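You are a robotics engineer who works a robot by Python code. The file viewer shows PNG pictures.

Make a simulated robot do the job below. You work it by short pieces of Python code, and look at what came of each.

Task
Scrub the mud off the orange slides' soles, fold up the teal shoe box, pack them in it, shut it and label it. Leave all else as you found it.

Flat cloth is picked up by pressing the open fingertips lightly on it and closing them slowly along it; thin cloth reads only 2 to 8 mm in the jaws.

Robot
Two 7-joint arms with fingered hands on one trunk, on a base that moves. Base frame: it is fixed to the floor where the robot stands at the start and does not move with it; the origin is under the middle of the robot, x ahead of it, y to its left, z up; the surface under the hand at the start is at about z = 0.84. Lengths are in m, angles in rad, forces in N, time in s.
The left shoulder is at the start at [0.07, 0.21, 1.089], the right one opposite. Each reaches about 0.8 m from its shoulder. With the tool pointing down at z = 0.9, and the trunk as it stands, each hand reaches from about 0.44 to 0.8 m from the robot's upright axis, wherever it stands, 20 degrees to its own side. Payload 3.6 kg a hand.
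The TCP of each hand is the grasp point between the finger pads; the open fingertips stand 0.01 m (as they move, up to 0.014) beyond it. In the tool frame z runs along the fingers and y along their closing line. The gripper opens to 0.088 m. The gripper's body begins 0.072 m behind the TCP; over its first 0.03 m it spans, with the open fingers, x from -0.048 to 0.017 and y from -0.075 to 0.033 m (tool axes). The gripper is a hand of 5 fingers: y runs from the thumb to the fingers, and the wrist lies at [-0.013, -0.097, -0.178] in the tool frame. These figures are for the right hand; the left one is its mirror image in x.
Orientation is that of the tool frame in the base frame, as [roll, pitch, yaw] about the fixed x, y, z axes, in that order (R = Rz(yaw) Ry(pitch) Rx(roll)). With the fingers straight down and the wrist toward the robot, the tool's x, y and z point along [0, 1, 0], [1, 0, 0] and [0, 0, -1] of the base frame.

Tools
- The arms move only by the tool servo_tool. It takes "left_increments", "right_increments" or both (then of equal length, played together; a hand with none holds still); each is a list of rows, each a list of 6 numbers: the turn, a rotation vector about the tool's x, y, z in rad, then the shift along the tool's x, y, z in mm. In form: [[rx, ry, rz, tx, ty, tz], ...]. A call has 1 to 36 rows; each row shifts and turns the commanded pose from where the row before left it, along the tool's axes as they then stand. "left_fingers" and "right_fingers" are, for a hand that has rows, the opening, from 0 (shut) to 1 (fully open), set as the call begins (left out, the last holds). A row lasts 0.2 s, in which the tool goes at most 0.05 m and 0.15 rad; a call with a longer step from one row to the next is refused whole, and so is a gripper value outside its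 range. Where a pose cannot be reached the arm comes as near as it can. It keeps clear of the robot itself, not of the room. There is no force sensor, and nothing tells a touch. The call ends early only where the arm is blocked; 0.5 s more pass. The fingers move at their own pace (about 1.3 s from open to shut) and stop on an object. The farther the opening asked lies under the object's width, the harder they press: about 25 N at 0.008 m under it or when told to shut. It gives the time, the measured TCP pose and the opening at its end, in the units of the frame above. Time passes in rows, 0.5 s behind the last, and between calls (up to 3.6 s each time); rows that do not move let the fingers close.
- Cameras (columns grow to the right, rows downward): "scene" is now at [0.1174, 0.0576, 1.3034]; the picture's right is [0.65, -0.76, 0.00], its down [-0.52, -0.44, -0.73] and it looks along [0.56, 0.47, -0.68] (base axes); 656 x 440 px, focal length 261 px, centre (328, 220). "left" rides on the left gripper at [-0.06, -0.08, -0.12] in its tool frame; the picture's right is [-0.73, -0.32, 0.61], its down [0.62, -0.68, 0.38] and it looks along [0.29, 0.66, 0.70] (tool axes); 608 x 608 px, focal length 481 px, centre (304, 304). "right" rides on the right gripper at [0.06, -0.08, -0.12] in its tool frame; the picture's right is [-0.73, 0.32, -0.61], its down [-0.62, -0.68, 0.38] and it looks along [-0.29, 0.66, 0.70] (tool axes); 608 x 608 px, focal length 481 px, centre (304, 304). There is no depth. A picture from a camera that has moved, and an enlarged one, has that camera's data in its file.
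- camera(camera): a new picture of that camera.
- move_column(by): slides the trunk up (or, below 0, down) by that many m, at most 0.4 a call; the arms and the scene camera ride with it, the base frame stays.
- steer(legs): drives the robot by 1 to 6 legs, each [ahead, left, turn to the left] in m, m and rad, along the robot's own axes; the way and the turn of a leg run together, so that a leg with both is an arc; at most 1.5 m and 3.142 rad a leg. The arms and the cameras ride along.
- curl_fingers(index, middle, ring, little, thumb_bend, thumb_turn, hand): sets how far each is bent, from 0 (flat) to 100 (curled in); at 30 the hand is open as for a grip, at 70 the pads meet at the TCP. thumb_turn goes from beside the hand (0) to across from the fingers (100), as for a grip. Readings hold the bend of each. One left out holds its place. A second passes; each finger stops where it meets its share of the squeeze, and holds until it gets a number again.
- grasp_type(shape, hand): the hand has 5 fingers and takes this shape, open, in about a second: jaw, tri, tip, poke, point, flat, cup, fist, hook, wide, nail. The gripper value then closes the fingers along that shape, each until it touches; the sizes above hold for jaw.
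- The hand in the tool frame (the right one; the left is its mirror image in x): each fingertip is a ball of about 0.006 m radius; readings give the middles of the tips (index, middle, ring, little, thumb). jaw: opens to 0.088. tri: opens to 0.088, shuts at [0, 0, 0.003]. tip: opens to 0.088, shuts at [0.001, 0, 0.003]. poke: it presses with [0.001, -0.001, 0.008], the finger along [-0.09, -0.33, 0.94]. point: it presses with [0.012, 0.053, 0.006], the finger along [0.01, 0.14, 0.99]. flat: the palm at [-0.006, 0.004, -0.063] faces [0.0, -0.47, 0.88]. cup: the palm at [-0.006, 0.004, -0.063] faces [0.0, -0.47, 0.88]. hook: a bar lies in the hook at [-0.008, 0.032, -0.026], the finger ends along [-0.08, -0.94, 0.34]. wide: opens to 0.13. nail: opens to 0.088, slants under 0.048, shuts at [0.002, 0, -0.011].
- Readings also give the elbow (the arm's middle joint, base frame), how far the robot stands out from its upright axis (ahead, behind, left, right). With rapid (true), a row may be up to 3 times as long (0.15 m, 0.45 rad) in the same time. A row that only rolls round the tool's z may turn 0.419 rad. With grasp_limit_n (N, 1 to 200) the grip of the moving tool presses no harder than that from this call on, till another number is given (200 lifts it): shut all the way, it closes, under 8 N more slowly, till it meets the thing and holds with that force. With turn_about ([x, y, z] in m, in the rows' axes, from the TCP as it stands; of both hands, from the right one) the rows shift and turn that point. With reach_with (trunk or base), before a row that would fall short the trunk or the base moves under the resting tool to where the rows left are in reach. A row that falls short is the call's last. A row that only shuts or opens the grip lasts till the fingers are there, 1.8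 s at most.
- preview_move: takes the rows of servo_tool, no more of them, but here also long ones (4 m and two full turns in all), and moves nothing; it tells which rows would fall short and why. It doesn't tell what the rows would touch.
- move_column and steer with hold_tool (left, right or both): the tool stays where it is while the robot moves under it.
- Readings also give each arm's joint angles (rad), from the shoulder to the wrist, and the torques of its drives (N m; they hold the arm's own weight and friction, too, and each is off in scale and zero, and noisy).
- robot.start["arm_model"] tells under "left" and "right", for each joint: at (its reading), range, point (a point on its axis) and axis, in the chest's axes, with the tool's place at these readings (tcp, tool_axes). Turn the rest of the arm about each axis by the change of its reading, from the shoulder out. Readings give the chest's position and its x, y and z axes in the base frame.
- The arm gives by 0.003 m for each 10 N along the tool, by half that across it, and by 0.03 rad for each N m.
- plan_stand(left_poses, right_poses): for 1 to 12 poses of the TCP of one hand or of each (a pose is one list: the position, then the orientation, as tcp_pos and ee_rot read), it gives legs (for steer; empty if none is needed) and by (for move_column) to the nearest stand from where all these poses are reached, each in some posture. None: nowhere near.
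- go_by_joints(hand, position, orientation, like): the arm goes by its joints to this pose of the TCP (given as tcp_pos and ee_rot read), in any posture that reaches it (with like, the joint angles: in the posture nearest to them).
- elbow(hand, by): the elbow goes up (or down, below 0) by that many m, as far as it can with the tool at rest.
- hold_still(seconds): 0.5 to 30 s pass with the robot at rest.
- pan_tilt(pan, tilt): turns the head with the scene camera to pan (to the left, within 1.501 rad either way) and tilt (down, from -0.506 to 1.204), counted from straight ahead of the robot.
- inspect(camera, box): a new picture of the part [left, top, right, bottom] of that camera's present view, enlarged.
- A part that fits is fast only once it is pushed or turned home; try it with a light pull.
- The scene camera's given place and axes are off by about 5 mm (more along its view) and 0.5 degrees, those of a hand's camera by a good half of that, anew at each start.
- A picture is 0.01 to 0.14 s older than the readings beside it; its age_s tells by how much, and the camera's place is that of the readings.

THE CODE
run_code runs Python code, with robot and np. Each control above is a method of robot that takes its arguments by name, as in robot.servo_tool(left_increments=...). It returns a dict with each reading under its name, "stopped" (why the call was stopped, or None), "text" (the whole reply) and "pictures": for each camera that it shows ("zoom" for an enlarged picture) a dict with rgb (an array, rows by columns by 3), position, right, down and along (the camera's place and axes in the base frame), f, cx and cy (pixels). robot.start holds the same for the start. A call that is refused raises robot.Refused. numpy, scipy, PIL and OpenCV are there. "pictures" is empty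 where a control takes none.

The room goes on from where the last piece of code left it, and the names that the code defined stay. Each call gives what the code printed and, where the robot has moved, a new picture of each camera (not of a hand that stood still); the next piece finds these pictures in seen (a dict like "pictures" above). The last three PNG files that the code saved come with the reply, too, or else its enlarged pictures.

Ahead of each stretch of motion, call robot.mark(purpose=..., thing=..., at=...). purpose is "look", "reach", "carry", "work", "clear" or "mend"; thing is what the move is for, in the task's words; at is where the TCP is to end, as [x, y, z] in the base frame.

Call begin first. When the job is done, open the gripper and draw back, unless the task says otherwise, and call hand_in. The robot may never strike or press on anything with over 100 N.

Request:
begin()

```text
The code runs in /workdir/runs/start0.
clock: 0.0
left_tcp_pos: [0.3518, 0.447, 1.0404]
left_ee_rot: [-3.14, 0.002, 1.57]
left_opening: 0.0877
left_shape: jaw
left_bend: [30.0, 30.0, 30.0, 30.0, 30.0, 97.0]
left_fingertips: [[-0.0049, 0.0491, 0.0015], [0.0094, 0.0504, 0.003], [0.023, 0.0504, -0.0003], [0.0354, 0.0486, -0.0162], [0.0007, -0.0507, 0.0008]]
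left_joint angles: [0.986, 2.119, -0.754, 2.155, 1.855, -1.014, 0.206]
left_joint torques: [0.49, 6.34, 5.25, -3.24, -0.02, 0.65, 0.0]
left_elbow: [-0.0381, 0.4824, 1.1866]
right_tcp_pos: [0.4696, 0.0639, 1.0458]
right_ee_rot: [-3.141, 0.001, 1.571]
right_opening: 0.0878
right_shape: jaw
right_bend: [30.0, 30.0, 30.0, 30.0, 30.0, 97.0]
right_fingertips: [[0.0052, 0.0492, 0.0017], [-0.0087, 0.05, 0.0032], [-0.0231, 0.0494, 0.0001], [-0.0356, 0.0477, -0.016], [0.0003, -0.0499, 0.0013]]
right_joint angles: [2.155, 0.187, -1.737, 1.789, -1.67, 1.41, -1.525]
right_joint torques: [11.6, 1.41, 4.27, -2.33, -0.45, 0.03, 0.04]
right_elbow: [0.327, -0.2371, 1.2528]
trunk travel left (down, up): [-0.625, 0.315]
robot x, y, heading: [0.0001, 0.0018, 0.001]
stands out: [0.534, 0.267, 0.552, 0.291]
chest position: [0.002, 0.0018, 1.0887]
chest axes: [[1.0, 0.0, -0.0017], [0.0, 1.0, -0.0017], [0.0017, 0.0017, 1.0]]
head pan, tilt: [0.705, 0.747]
at 0 s; pictures: scene, right, left
```

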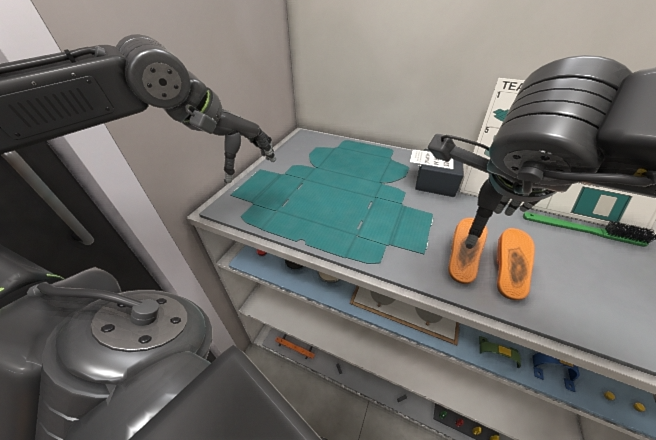

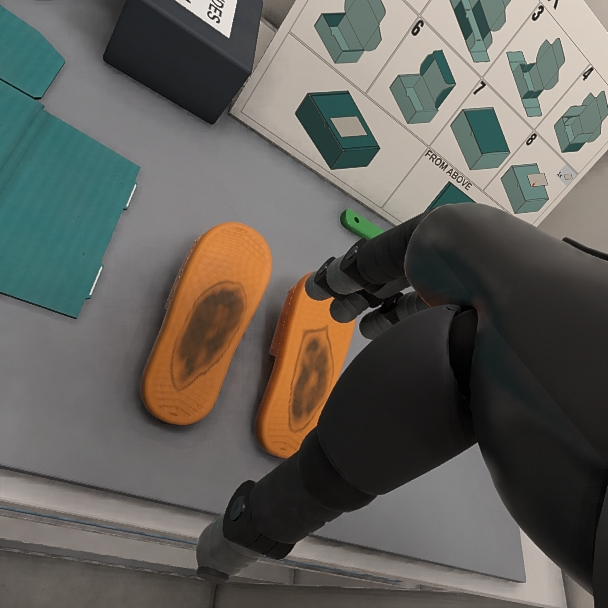

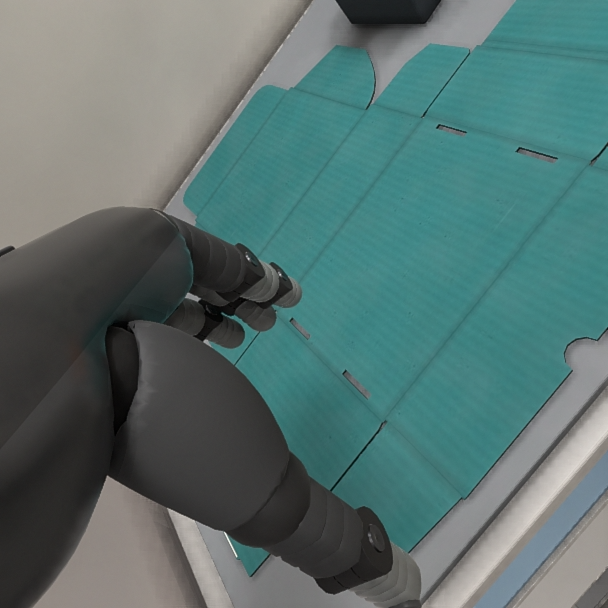

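```python
import json
print(robot.start.keys())
for k,v in robot.start.items():
    if k not in ('pictures','text'): print(k, v)
for c,p in robot.start['pictures'].items():
    print(c,{k:v for k,v in p.items() if k!='rgb'})
from PIL import Image
r=robot.inspect(camera='right',box=[230,0,608,260])
Image.fromarray(r['pictures']['zoom']['rgb']).save('a.png')
print(r['text'])
r=robot.inspect(camera='scene',box=[190,110,470,300])
Image.fromarray(r['pictures']['zoom']['rgb']).save('b.png')
r=robot.inspect(camera='scene',box=[400,60,656,320])
Image.fromarray(r['pictures']['zoom']['rgb']).save('c.png')
```

```text
dict_keys(['stopped', 'text', 'clock', 'left_tcp_pos', 'left_ee_rot', 'left_opening', 'left_shape', 'left_bend', 'left_fingertips', 'left_joint angles', 'left_joint torques', 'left_elbow', 'right_tcp_pos', 'right_ee_rot', 'right_opening', 'right_shape', 'right_bend', 'right_fingertips', 'right_joint angles', 'right_joint torques', 'right_elbow', 'trunk travel left (down, up)', 'robot x, y, heading', 'stands out', 'chest position', 'chest axes', 'head pan, tilt', 'pictures', 'arm_model'])
stopped None
clock 0.0
left_tcp_pos [0.3518, 0.447, 1.0404]
left_ee_rot [-3.14, 0.002, 1.57]
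left_opening 0.0877
left_shape jaw
left_bend [30.0, 30.0, 30.0, 30.0, 30.0, 97.0]
left_fingertips [[-0.0049, 0.0491, 0.0015], [0.0094, 0.0504, 0.003], [0.023, 0.0504, -0.0003], [0.0354, 0.0486, -0.0162], [0.0007, -0.0507, 0.0008]]
left_joint angles [0.986, 2.119, -0.754, 2.155, 1.855, -1.014, 0.206]
left_joint torques [0.49, 6.34, 5.25, -3.24, -0.02, 0.65, 0.0]
left_elbow [-0.0381, 0.4824, 1.1866]
right_tcp_pos [0.4696, 0.0639, 1.0458]
right_ee_rot [-3.141, 0.001, 1.571]
right_opening 0.0878
right_shape jaw
right_bend [30.0, 30.0, 30.0, 30.0, 30.0, 97.0]
right_fingertips [[0.0052, 0.0492, 0.0017], [-0.0087, 0.05, 0.0032], [-0.0231, 0.0494, 0.0001], [-0.0356, 0.0477, -0.016], [0.0003, -0.0499, 0.0013]]
right_joint angles [2.155, 0.187, -1.737, 1.789, -1.67, 1.41, -1.525]
right_joint torques [11.6, 1.41, 4.27, -2.33, -0.45, 0.03, 0.04]
right_elbow [0.327, -0.2371, 1.2528]
trunk travel left (down, up) [-0.625, 0.315]
robot x, y, heading [0.0001, 0.0018, 0.001]
stands out [0.534, 0.267, 0.552, 0.291]
chest position [0.002, 0.0018, 1.0887]
chest axes [[1.0, 0.0, -0.0017], [0.0, 1.0, -0.0017], [0.0017, 0.0017, 1.0]]
head pan, tilt [0.705, 0.747]
arm_model {'left': {'at': [0.98681, 2.11831, -0.75485, 2.15601, 1.85581, -1.01456, 0.20647], 'range': [[-1.15192, 2.96706], [-0.40143, 2.56563], [-2.56563, 2.56563], [0.03491, 2.51327], [-2.86234, 2.86234], [-1.41372, 1.41372], [-3.00197, 3.00197]], 'point': [[0.0681, 0.1405, 0.0005], [0.0681, 0.2085, 0.0006], [0.0281, 0.287, 0.0271], [-0.0393, 0.4806, 0.0972], [0.0559, 0.4908, 0.1163], [0.2502, 0.4562, 0.1323], [0.2834, 0.4563, 0.0884]], 'axis': [[0.0, -1.0, -0.0017], [0.55, -0.0014, 0.8352], [0.4348, -0.8533, -0.2877], [0.1426, 0.3807, -0.9136], [-0.9814, 0.1744, -0.0805], [-0.1636, -0.9785, -0.1255], [-0.6037, -0.0013, 0.7972]], 'slides':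 [False, False, False, False, False, False, False], 'tcp': [0.3475, 0.4439, -0.0453], 'tool_axes': [[0.0002, 1.0, 0.0018], [1.0, -0.0002, 0.0023], [0.0023, 0.0018, -1.0]]}, 'right': {'at': [2.15566, 0.18658, -1.73695, 1.78896, -1.66941, 1.4104, -1.52577], 'range': [[-1.15192, 2.96706], [-0.40143, 2.56563], [-2.56563, 2.56563], [0.03491, 2.51327], [-2.86234, 2.86234], [-1.41372, 1.41372], [-3.00197, 3.00197]], 'point': [[0.0681, -0.1442, 0.0], [0.0681, -0.2121, -0.0001], [0.1435, -0.2293, 0.0499], [0.3263, -0.2411, 0.1656], [0.3568, -0.1484, 0.1667], [0.3689, 0.047, 0.1367], [0.4021, 0.0471, 0.0929]], 'axis': [[0.0, -1.0, -0.0017], [0.5535, 0.0014, -0.8328], [0.8184, -0.1864, 0.5436], [-0.5203, 0.1611, 0.8386], [0.061, 0.9866, -0.1516], [-0.7964, -0.0435, -0.6032], [0.6037, 0.0021, -0.7972]], 'slides': [False, False, False, False, False, False, False], 'tcp': [0.4662, 0.0601, -0.0408], 'tool_axes': [[0.0, 1.0, 0.0026], [1.0, 0.0, 0.0024], [0.0024, 0.0026, -1.0]]}}
scene {'position': array([0.1174, 0.0576, 1.3034]), 'right': array([ 6.481e-01, -7.616e-01,  2.000e-04]), 'down': array([-0.519 , -0.4418, -0.7318]), 'along': array([ 0.5574,  0.4741, -0.6816]), 'f': 261.1, 'cx': 328.0, 'cy': 220.0, 'age_s': 0.024}
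right {'position': array([0.3906, 0.1238, 1.1678]), 'right': array([ 0.3254, -0.7249,  0.6071]), 'down': array([-0.6809, -0.6251, -0.3815]), 'along': array([ 0.6561, -0.2893, -0.697 ]), 'f': 480.6, 'cx': 304.0, 'cy': 304.0, 'age_s': 0.032}
left {'position': array([0.2722, 0.3877, 1.1605]), 'right': array([-0.3243, -0.7278, -0.6043]), 'down': array([-0.681 ,  0.6231, -0.3848]), 'along': array([ 0.6565,  0.2868, -0.6977]), 'f': 480.6, 'cx': 304.0, 'cy': 304.0, 'age_s': 0.053}
1.61 times; it has an f, cx and cy of its own
at 0 s; pictures: a.png, b.png, c.png
```

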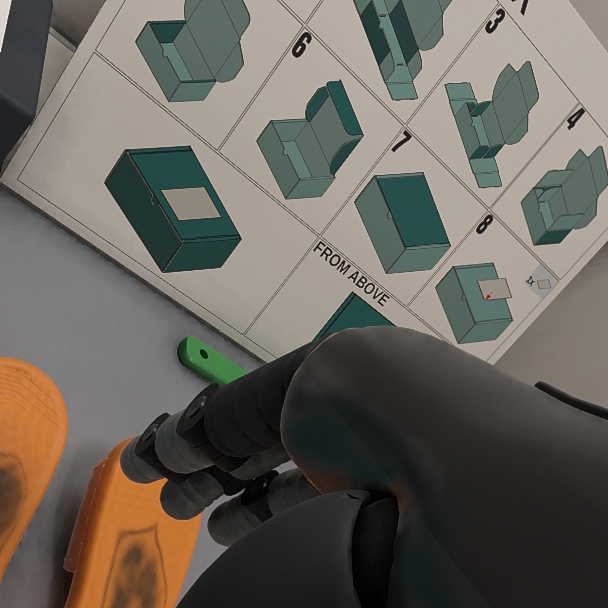

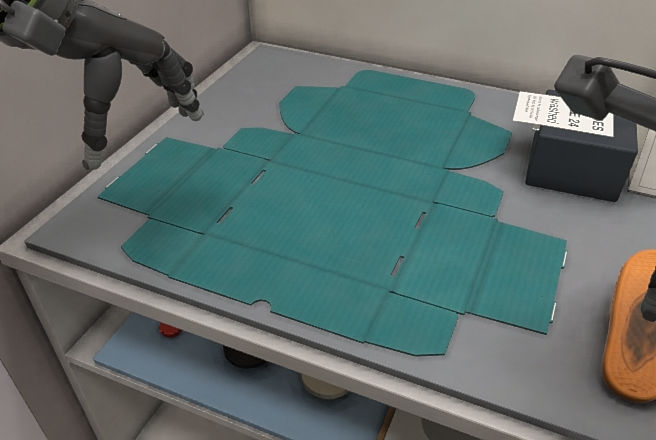

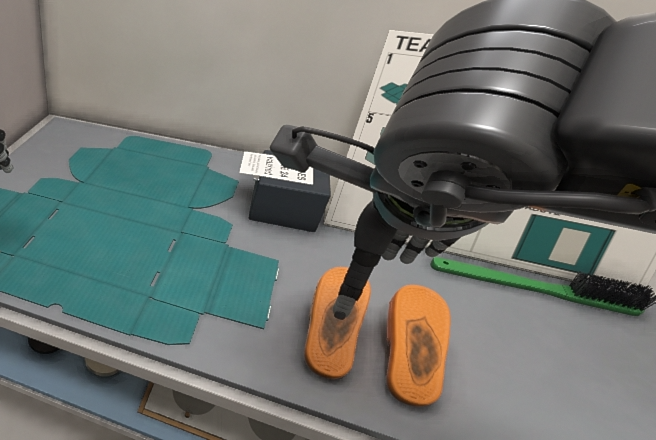

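```python
import cv2
from scipy.spatial.transform import Rotation as Rot
np.set_printoptions(precision=4,suppress=True)
def ray(p,u,v):
    d=np.array(p['along'])+(u-p['cx'])/p['f']*np.array(p['right'])+(v-p['cy'])/p['f']*np.array(p['down'])
    return np.array(p['position']),d/np.linalg.norm(d)
def onz(p,u,v,z=0.84):
    o,d=ray(p,u,v); return o+d*(z-o[2])/d[2]
def proj(p,X):
    X=np.asarray(X,float)-np.array(p['position'])
    w=X@np.array(p['along'])
    return np.stack([p['cx']+p['f']*(X@np.array(p['right']))/w,p['cy']+p['f']*(X@np.array(p['down']))/w],-1)
def tri(obs):
    A=np.zeros((3,3));b=np.zeros(3)
    for p,u,v in obs:
        o,d=ray(p,u,v);M=np.eye(3)-np.outer(d,d);A+=M;b+=M@o
    X=np.linalg.solve(A,b)
    return X,[float(np.linalg.norm(np.cross(X-ray(p,u,v)[0],ray(p,u,v)[1]))) for p,u,v in obs]
def top(p,x0,x1,y0,y1,z=0.84,s=1000,grid=0.05,fn=None):
    # picture: up=+x, left=+y
    H=int((x1-x0)*s);W=int((y1-y0)*s)
    xs=x1-(np.arange(H)+.5)/s; ys=y1-(np.arange(W)+.5)/s
    X=np.stack([np.repeat(xs[:,None],W,1),np.repeat(ys[None],H,0),np.full((H,W),z)],-1)
    uv=proj(p,X).astype(np.float32)
    im=cv2.remap(np.ascontiguousarray(p['rgb']),uv[...,0]-0.5,uv[...,1]-0.5,cv2.INTER_CUBIC)
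    w=(X-np.array(p['position']))@np.array(p['along']); im[w<=0]=0
    if grid:
        ov=im.copy()
        for x in np.arange(np.ceil(x0/grid),np.floor(x1/grid)+1)*grid:
            r=int(round((x1-x)*s)); cv2.line(ov,(0,r),(W,r),(255,255,0),1)
        for y in np.arange(np.ceil(y0/grid),np.floor(y1/grid)+1)*grid:
            c=int(round((y1-y)*s)); cv2.line(ov,(c,0),(c,H),(255,255,0),1)
        im=cv2.addWeighted(ov,0.3,im,0.7,0)
        for x in np.arange(np.ceil(x0/grid),np.floor(x1/grid)+1)*grid:
            r=int(round((x1-x)*s)); cv2.putText(im,'%.2f'%x,(2,r-2),0,0.4,(255,255,0),1)
        for y in np.arange(np.ceil(y0/grid),np.floor(y1/grid)+1)*grid:
            c=int(round((y1-y)*s)); cv2.putText(im,'%.2f'%y,(c+2,H-4),0,0.4,(255,255,0),1)
    if fn: Image.fromarray(im).save(fn)
    return im
def save(im,fn): Image.fromarray(np.ascontiguousarray(im)).save(fn)
def zoom(cam,box,fn=None):
    p=robot.inspect(camera=cam,box=[int(b) for b in box])['pictures']['zoom']
    if fn: save(p['rgb'],fn)
    return p
S0=robot.start['pictures']
top(S0['scene'],0.3,1.0,-0.35,0.95,fn='a.png')
top(S0['left'],0.3,1.0,0.1,0.95,fn='b.png')
top(S0['right'],0.3,1.0,-0.35,0.45,fn='c.png');
```

```text
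at 0 s; pictures: a.png, b.png, c.png
```

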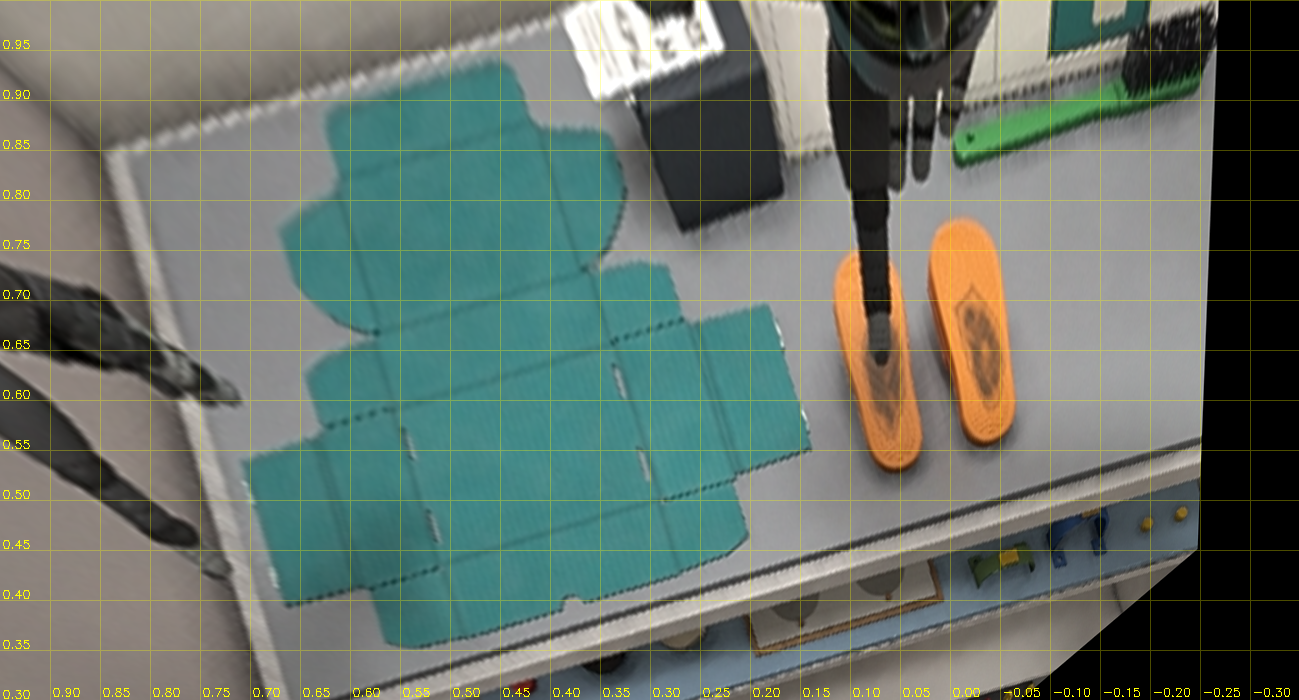

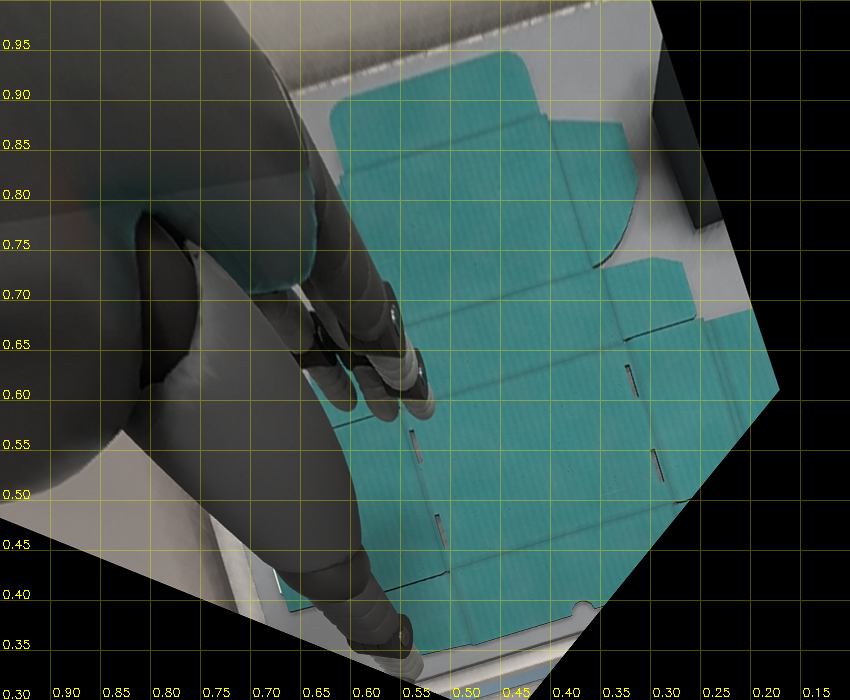

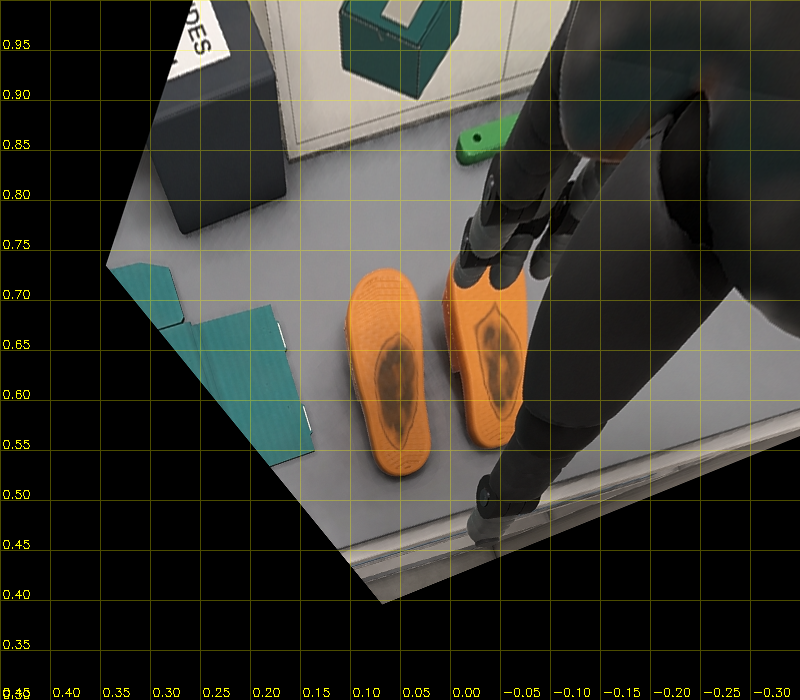

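```python
robot.mark(purpose='look',thing='brush and slides',at=[0.4696,0.0639,1.0458])
r=robot.pan_tilt(pan=-0.15,tilt=0.70)
print(r['text'])
S1=r['pictures']['scene']
```

```text
clock: 1.6
left_tcp_pos: [0.3514, 0.4467, 1.0405]
left_ee_rot: [-3.14, 0.002, 1.57]
left_opening: 0.0877
left_shape: jaw
left_bend: [30.0, 30.0, 30.0, 30.0, 30.0, 97.0]
left_fingertips: [[-0.0049, 0.0491, 0.0015], [0.0094, 0.0504, 0.003], [0.023, 0.0504, -0.0003], [0.0354, 0.0486, -0.0162], [0.0007, -0.0507, 0.0008]]
left_joint angles: [0.988, 2.119, -0.756, 2.155, 1.857, -1.016, 0.206]
left_joint torques: [0.27, 6.07, 5.14, -3.13, -0.04, 0.63, 0.01]
left_elbow: [-0.0369, 0.4819, 1.1851]
right_tcp_pos: [0.4692, 0.0637, 1.0462]
right_ee_rot: [-3.141, 0.002, 1.571]
right_opening: 0.0878
right_shape: jaw
right_bend: [30.0, 30.0, 30.0, 30.0, 30.0, 97.0]
right_fingertips: [[0.0052, 0.0492, 0.0017], [-0.0087, 0.05, 0.0032], [-0.0231, 0.0494, 0.0001], [-0.0356, 0.0477, -0.016], [0.0003, -0.0499, 0.0013]]
right_joint angles: [2.157, 0.187, -1.737, 1.789, -1.667, 1.412, -1.527]
right_joint torques: [11.67, 1.48, 3.88, -2.39, -0.48, 0.01, 0.05]
right_elbow: [0.327, -0.2371, 1.2528]
trunk travel left (down, up): [-0.625, 0.315]
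robot x, y, heading: [0.0001, 0.0018, 0.001]
stands out: [0.533, 0.267, 0.551, 0.291]
chest position: [0.002, 0.0018, 1.0887]
chest axes: [[1.0, 0.0, -0.0017], [0.0, 1.0, -0.0016], [0.0017, 0.0016, 1.0]]
head pan, tilt: [-0.15, 0.7]
Traceback (most recent call last):
  File "code3", line 5, in <module>
    S1=r['pictures']['scene']
       ~~~~~~~~~~~~~^^^^^^^^^
KeyError: 'scene'
at 2 s; pictures: scene
```

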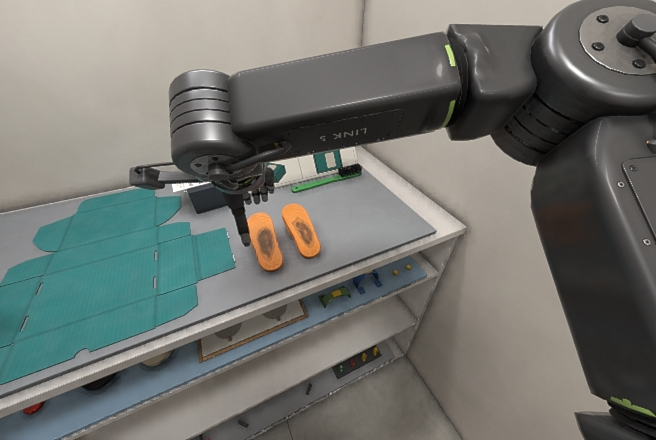

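```python
S1=seen['scene']
print({k:v for k,v in S1.items() if k!='rgb'})
Z1=zoom('scene',[230,190,350,280],'a.png')
Z2=zoom('scene',[270,135,380,205],'b.png')
top(S1,0.3,1.1,-0.6,0.7,fn='c.png');
```

```text
{'position': array([ 0.1389, -0.011 ,  1.3075]), 'right': array([-0.1494, -0.9888,  0.0019]), 'down': array([-0.6385,  0.095 , -0.7637]), 'along': array([ 0.755 , -0.1153, -0.6456]), 'f': 261.1, 'cx': 328.0, 'cy': 220.0, 'age_s': 0.023}
at 2 s; pictures: a.png, b.png, c.png
```

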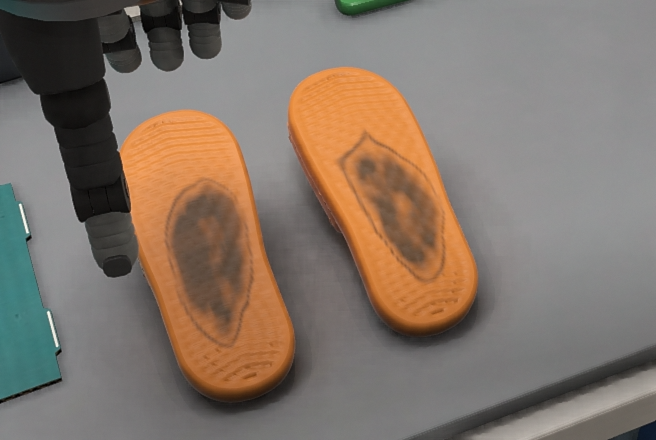

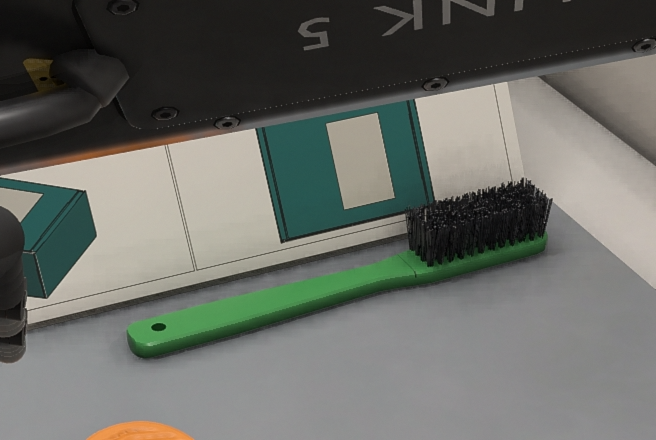

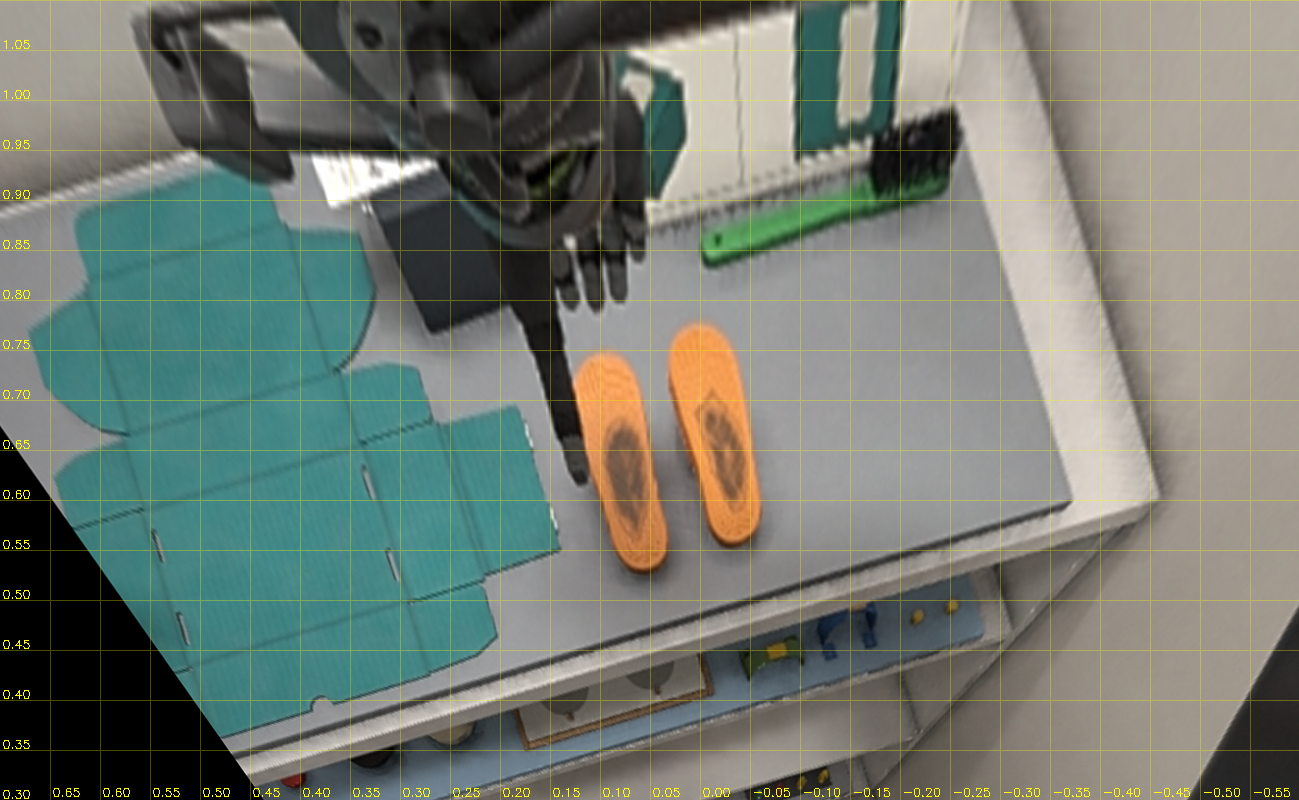

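```python
ZR=zoom('right',[120,200,380,470],'a.png')
ZR2=zoom('right',[0,60,260,330],'b.png')
ZR3=zoom('right',[380,0,608,228],'c.png')
```

```text
at 2 s; pictures: a.png, b.png, c.png
```

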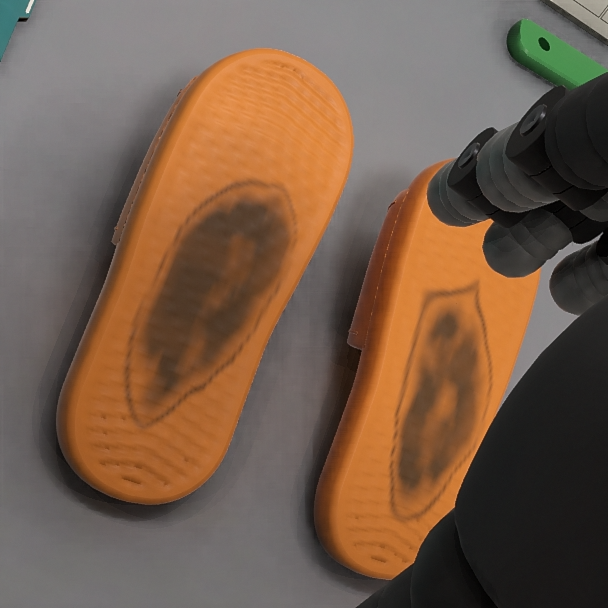

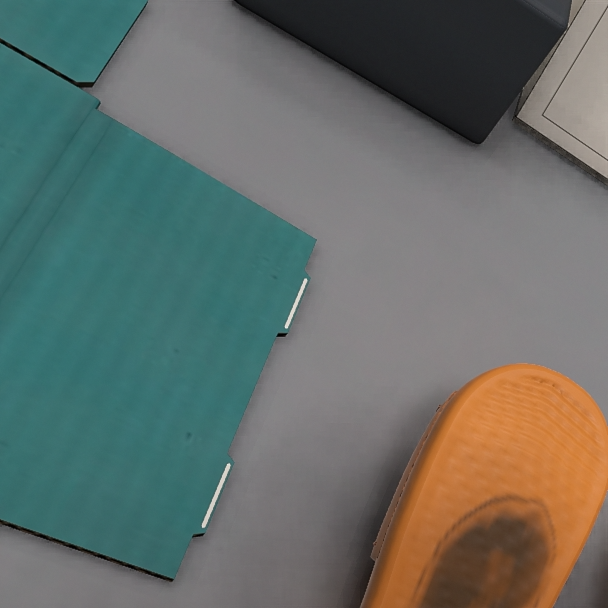

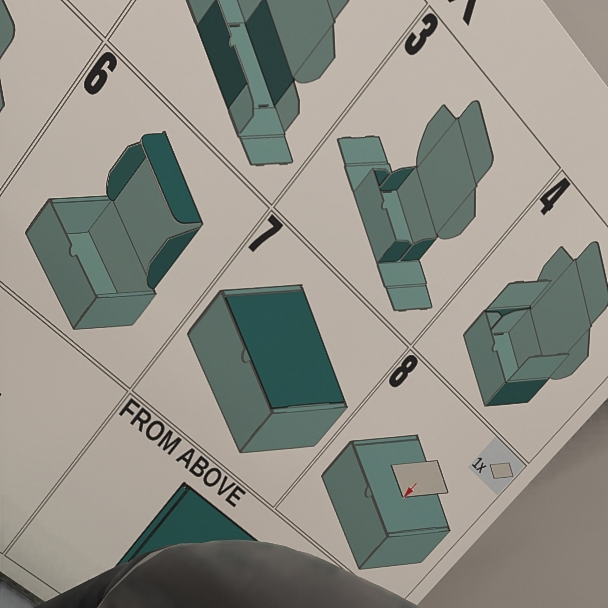

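```python
ZL1=zoom('left',[280,0,608,230],'a.png')
ZL2=zoom('left',[330,300,608,608],'b.png')
ZL3=zoom('left',[160,20,400,260],'c.png')
```

```text
at 2 s; pictures: a.png, b.png, c.png
```

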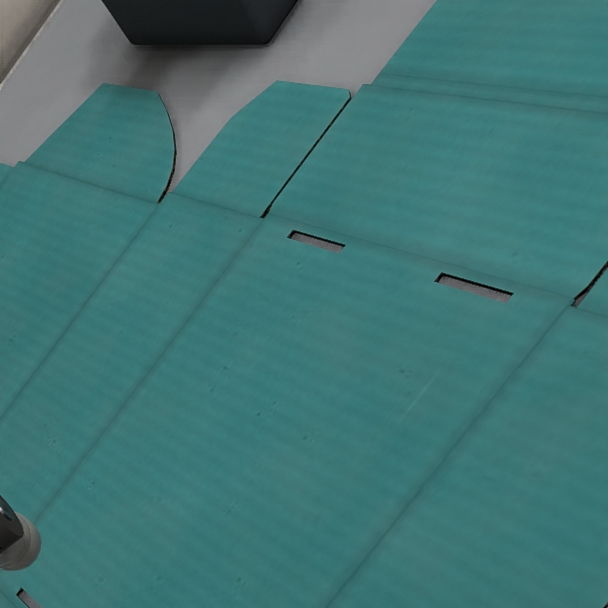

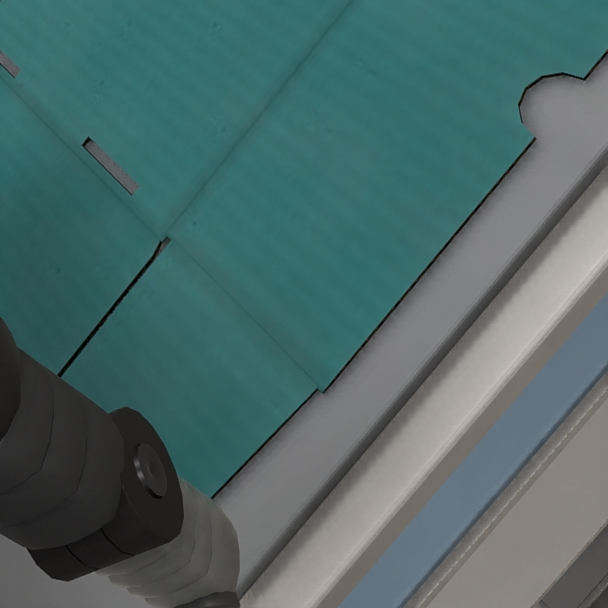

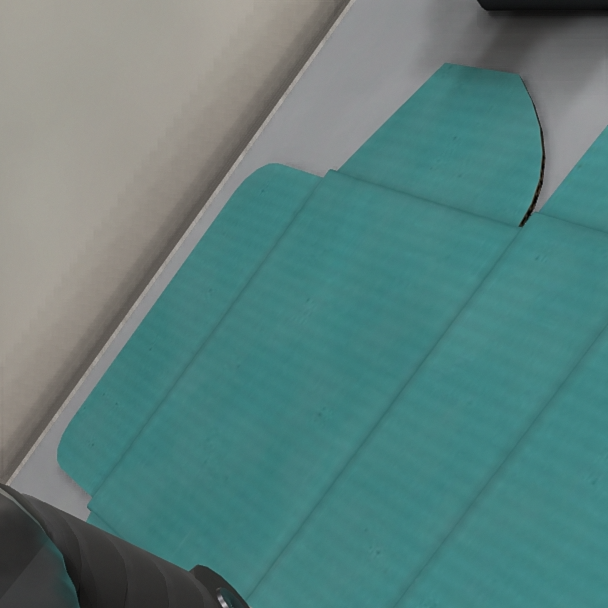

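```python
Z3=zoom('scene',[130,185,280,285],'a.png')
Z4=zoom('scene',[0,260,210,400],'b.png')
Z5=zoom('scene',[20,170,200,290],'c.png')
for p in (Z1,Z2,Z3,ZR,ZR2,ZL1): print({k:v for k,v in p.items() if k in('f','cx','cy')},p['rgb'].shape)
```

```text
{'f': 1276.3, 'cx': 513.8, 'cy': 146.7} (440, 656, 3)
{'f': 1556.9, 'cx': 345.9, 'cy': 518.2} (440, 656, 3)
{'f': 1141.8, 'cx': 865.9, 'cy': 154.4} (440, 656, 3)
{'f': 1082.2, 'cx': 425.6, 'cy': 234.2} (608, 608, 3)
{'f': 1082.2, 'cx': 684.6, 'cy': 549.5} (608, 608, 3)
{'f': 890.9, 'cx': 44.5, 'cy': 563.5} (608, 608, 3)
at 2 s; pictures: a.png, b.png, c.png
```

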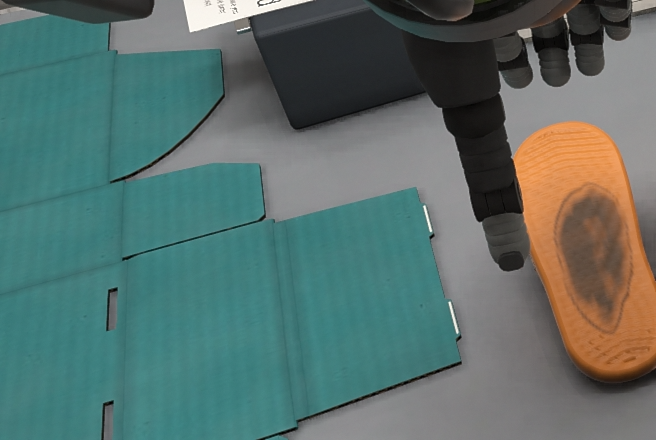

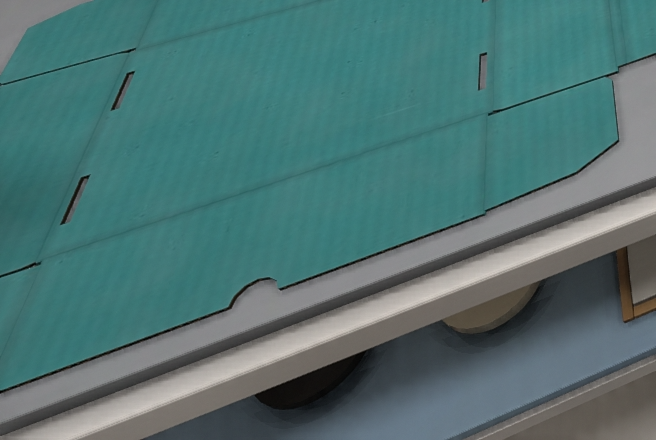

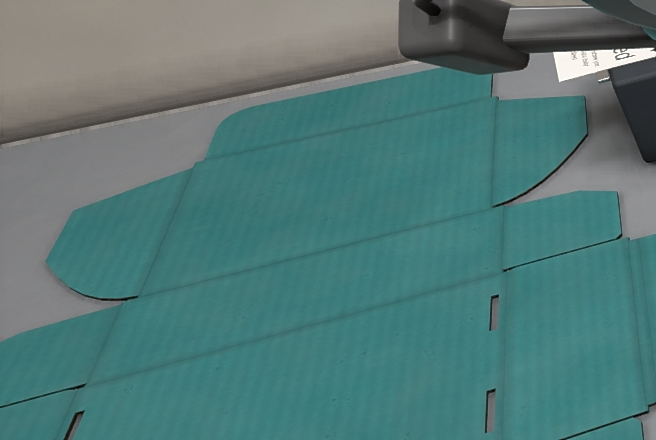

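```python
pts={'in_far':[(ZR2,316,240),(Z3,416,187)],'in_near':[(ZR2,173,578),(Z3,461,362)],
'ear':[(ZR2,92,82),(Z3,265,215),(ZL1,351,95)],'strip':[(ZR2,100,101),(Z3,274,220),(ZL1,361,85)],
'stripRL':[(ZR2,100,101),(ZL1,361,85)],
'lidcorner':[(ZL1,20,162),(Z5,498,97)],'notchR':[(ZL2,585,77),(Z4,280,286)],'notchL':[(ZL2,534,138),(Z4,230,307)],
'mudL':[(ZR,142,425),(Z1,229,345)],'mudRtop':[(ZR,477,285),(Z1,366,131)],'mudRc':[(ZR,425,294),(Z1,339,162)],'mudRb':[(ZR,399,518),(Z1,428,281)],
'hole':[(ZR,544,43),(Z2,158,327)]}
for k,o in pts.items():
    X,e=tri(o); print(k,X,np.round(e,4))
a=onz(Z4,0,388,0.842);b=onz(Z4,484,213,0.842);print(a,b,np.degrees(np.arctan2(b[0]-a[0],-(b[1]-a[1]))))
a=onz(ZL2,324,392,0.842);b=onz(ZL2,606,52,0.842);print(a,b,np.degrees(np.arctan2(b[0]-a[0],-(b[1]-a[1]))))
a=onz(S1,0,395,0.84);b=onz(S1,436,233,0.84);print(a,b,np.degrees(np.arctan2(b[0]-a[0],-(b[1]-a[1]))))
```

```text
in_far [0.6859 0.1787 0.849 ] [0.0009 0.0009]
in_near [0.5454 0.1363 0.8472] [0.0012 0.0012]
ear [0.6684 0.2601 0.8531] [0.0018 0.0005 0.0014]
strip [0.665  0.2544 0.8534] [0.0011 0.0018 0.0008]
stripRL [0.6658 0.2542 0.854 ] [0.0001 0.0001]
lidcorner [0.8572 0.4028 0.8534] [0.0009 0.0009]
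notchR [0.388  0.356  0.8543] [0.0016 0.0016]
notchL [0.3817 0.3781 0.8522] [0.0012 0.0012]
mudL [0.5343 0.0569 0.8702] [0.0013 0.0013]
mudRtop [ 0.6365 -0.0125  0.9025] [0.0008 0.0008]
mudRc [0.6226 0.0019 0.8962] [0.0011 0.0011]
mudRb [ 0.5609 -0.0351  0.8702] [0.0014 0.0014]
hole [ 0.8329 -0.0174  0.8591] [0.0013 0.0013]
[0.3628 0.4791 0.842 ] [0.4246 0.2693 0.842 ] 16.416059330253347
[0.3539 0.4768 0.842 ] [0.3938 0.3457 0.842 ] 16.886466264083268
[0.3464 0.4689 0.84  ] [ 0.5917 -0.3667  0.84  ] 16.364186255084505
at 2 s; pictures: none, as the robot has not moved
```

```python
TH=np.radians(16.5)
RT=Rot.from_euler('z',TH).as_matrix()   # bench -> base
def B(u,v=None,z=None):
    p=np.array(u if v is None else [u,v,z],float); return p@RT.T
def T(p): return np.asarray(p,float)@RT
s=S0['scene']
for n,(p,u,v,z) in {'far left':(s,298,128,0.84),'near left':(s,188,221,0.835),'floor left':(s,245,347,0),'floor left2':(s,300,435,0),'near right':(S1,466,227,0.835),'mat nr':(S1,436,233,0.845),'floor R':(S1,406,357,0),'floor R2':(S1,463,438,0),'back':(S1,0,213,0.84)}.items():
    print(n,T(onz(p,u,v,z)))
def topT(p,u0,u1,v0,v1,z=0.845,s=1000,grid=0.05,fn=None):
    q=dict(p)
    for k in('position','right','down','along'): q[k]=T(p[k])
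    return top(q,u0,u1,v0,v1,z,s,grid,fn)
AM=robot.start['arm_model']
def fk_chest(h,q,allpts=False):
    m=AM[h];R=np.eye(3);t=np.zeros(3);P=[];A=[]
    for i in range(7):
        p=np.array(m['point'][i]);a=np.array(m['axis'][i]);a=a/np.linalg.norm(a)
        P.append(R@p+t);A.append(R@a)
        Ri=Rot.from_rotvec(a*(q[i]-m['at'][i])).as_matrix()
        t=R@(p-Ri@p)+t;R=R@Ri
    pos=R@np.array(m['tcp'])+t; Rt=R@np.array(m['tool_axes']).T
    return (pos,Rt,np.array(P),np.array(A))
for h in('left','right'):
    p,R,P,A=fk_chest(h,robot.start[h+'_joint angles'])
    C=np.array(robot.start['chest axes']).T
    print(h,C@p+robot.start['chest position'],robot.start[h+'_tcp_pos'])
    print((P-p)@R); print(A@R)
    print(fk_chest(h,np.zeros(7))[2],fk_chest(h,np.zeros(7))[3])
topT(S0['scene'],0.4,1.1,-0.6,0.7,fn='a.png');
```

```text
far left [1.0498 0.5672 0.84  ]
near left [0.4365 0.5594 0.835 ]
floor left [0.4269 0.5904 0.    ]
floor left2 [0.2432 0.1913 0.    ]
near right [ 0.4507 -0.6158  0.835 ]
mat nr [ 0.4596 -0.5147  0.845 ]
floor R [ 0.4519 -0.6159  0.    ]
floor R2 [ 0.113  -0.6269  0.    ]
back [1.0536 0.55   0.84  ]
left [0.3495 0.4462 1.0424] [0.3518, 0.447, 1.0404]
[[-0.3037 -0.2796 -0.0474]
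 [-0.2357 -0.2795 -0.0473]
 [-0.1571 -0.3194 -0.0737]
 [ 0.0367 -0.3865 -0.1435]
 [ 0.047  -0.2913 -0.1623]
 [ 0.0126 -0.0969 -0.1778]
 [ 0.0126 -0.0638 -0.1338]]
[[-1.     -0.0007 -0.0017]
 [ 0.0011  0.5534 -0.8329]
 [-0.8542  0.4335  0.2869]
 [ 0.3782  0.1397  0.9151]
 [ 0.1736 -0.9817  0.0781]
 [-0.9789 -0.1633  0.1231]
 [ 0.     -0.6019 -0.7986]]
[[ 0.0681  0.1405  0.0005]
 [ 0.0681  0.2085  0.0006]
 [ 0.0683  0.2087 -0.0914]
 [ 0.0978  0.209  -0.306 ]
 [ 0.0688  0.2091 -0.3993]
 [ 0.0692  0.2094 -0.5973]
 [ 0.0692  0.2095 -0.6523]] [[ 0.     -1.     -0.0017]
 [ 1.      0.      0.0016]
 [-0.0016 -0.0017  1.    ]
 [ 0.0001 -1.     -0.0017]
 [-0.0016 -0.0017  1.    ]
 [ 0.0001 -1.     -0.0017]
 [-0.0017 -0.0017  1.    ]]
right [0.4683 0.0618 1.0468] [0.4696, 0.0639, 1.0458]
[[-0.2044 -0.398  -0.0426]
 [-0.2723 -0.398  -0.0427]
 [-0.2893 -0.3225 -0.0926]
 [-0.3007 -0.1393 -0.2078]
 [-0.2079 -0.1088 -0.2085]
 [-0.0126 -0.0969 -0.1778]
 [-0.0127 -0.0638 -0.1339]]
[[-1.      0.0006 -0.0018]
 [-0.0012  0.5511  0.8345]
 [-0.1844  0.82   -0.5418]
 [ 0.1638 -0.5179 -0.8396]
 [ 0.9861  0.0603  0.1551]
 [-0.0458 -0.7978  0.6012]
 [ 0.      0.6018  0.7987]]
[[ 0.0681 -0.1442  0.    ]
 [ 0.0681 -0.2121 -0.0001]
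 [ 0.0682 -0.212  -0.0922]
 [ 0.0977 -0.2116 -0.3069]
 [ 0.0687 -0.2114 -0.4001]
 [ 0.069  -0.2111 -0.5981]
 [ 0.0691 -0.211  -0.6531]] [[ 0.     -1.     -0.0017]
 [-1.     -0.     -0.0017]
 [ 0.0017  0.0017 -1.    ]
 [ 0.     -1.     -0.0017]
 [ 0.0016  0.0017 -1.    ]
 [ 0.0001 -1.     -0.0016]
 [ 0.0016  0.0016 -1.    ]]
at 2 s; pictures: a.png
```

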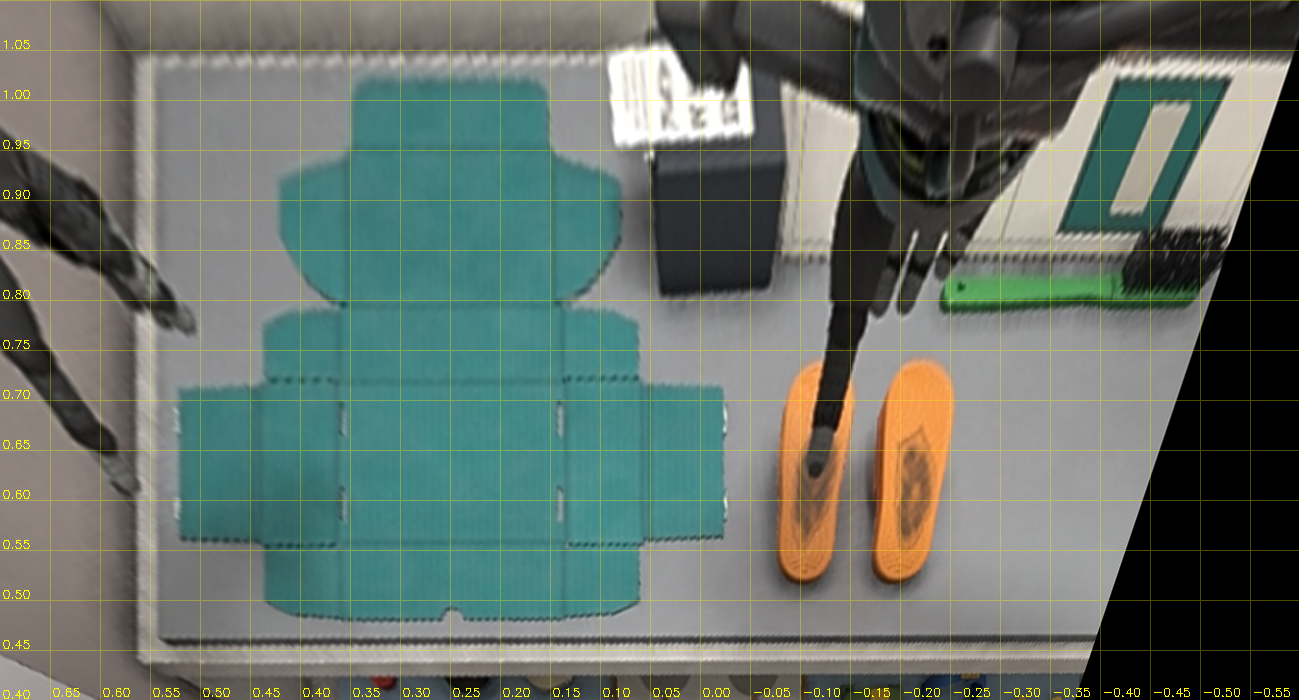

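```python
robot.mark(purpose='look',thing='room in front of the bench',at=[0.4696,0.0639,1.0458])
r=robot.pan_tilt(pan=0.29,tilt=1.2)
S2=robot.camera(camera='scene')['pictures']['scene']
topT(S2,-0.3,0.7,-0.7,0.7,z=0.0,s=700,grid=0.1,fn='a.png');
print(T(S2['position']))
```

```text
[ 0.1078 -0.0127  1.2706]
at 3 s; pictures: scene, a.png
```

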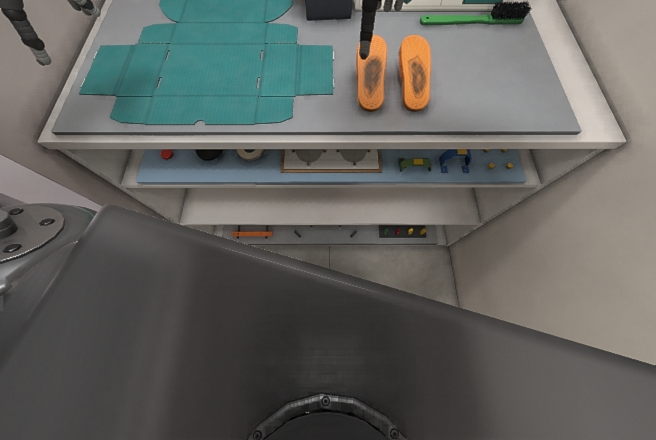

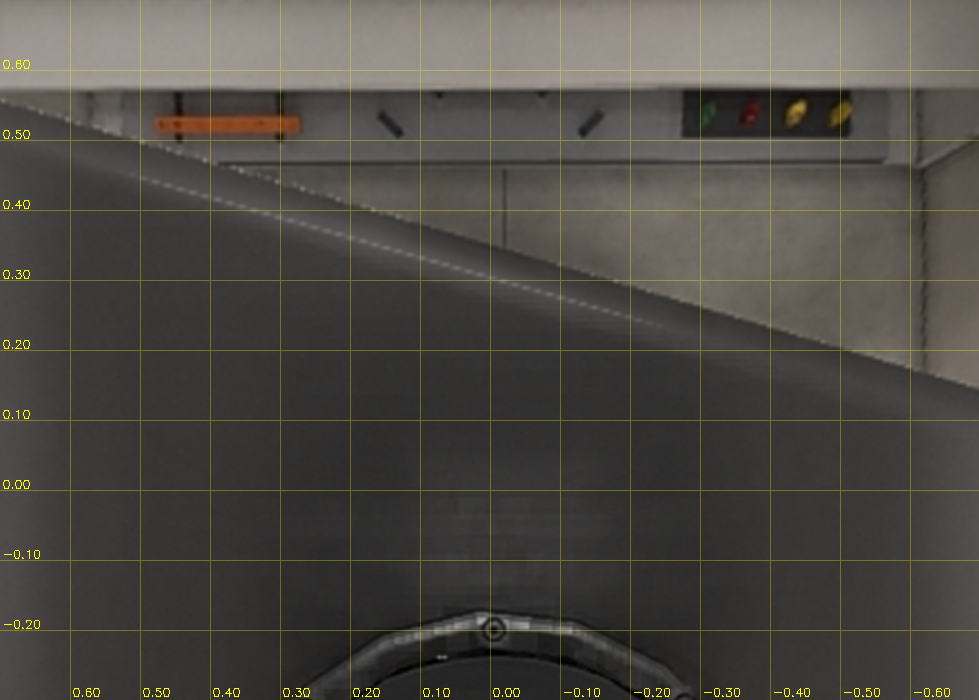

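```python
Y1=zoom('scene',[410,0,540,60],'a.png')
Y2=zoom('scene',[320,25,450,115],'b.png')
Y3=zoom('scene',[190,0,350,130],'c.png')
Y4=zoom('scene',[65,0,225,130])
for uv in[(10,155),(88,242)]:
    o,d=ray(S0['scene'],*uv);o=T(o);d=T(d);print(o+d*(0.54-o[1])/d[1])
print(robot.preview_move(right_increments=[[0,0,0,0,50,50]]))
```

```text
[0.2449 0.54   1.1283]
[0.2426 0.54   0.9574]
{'stopped': None, 'text': 'every row is in reach\nright fingertips at the last pose, as now bent (base frame): [[0.568, 0.068, 0.995], [0.569, 0.054, 0.994], [0.569, 0.04, 0.997], [0.567, 0.027, 1.013], [0.469, 0.063, 0.996]]', 'every row is in reach': '', 'right fingertips at the last pose, as now bent (base frame)': [[0.568, 0.068, 0.995], [0.569, 0.054, 0.994], [0.569, 0.04, 0.997], [0.567, 0.027, 1.013], [0.469, 0.063, 0.996]], 'pictures': {}}
at 3 s; pictures: scene, a.png, b.png, c.png
```

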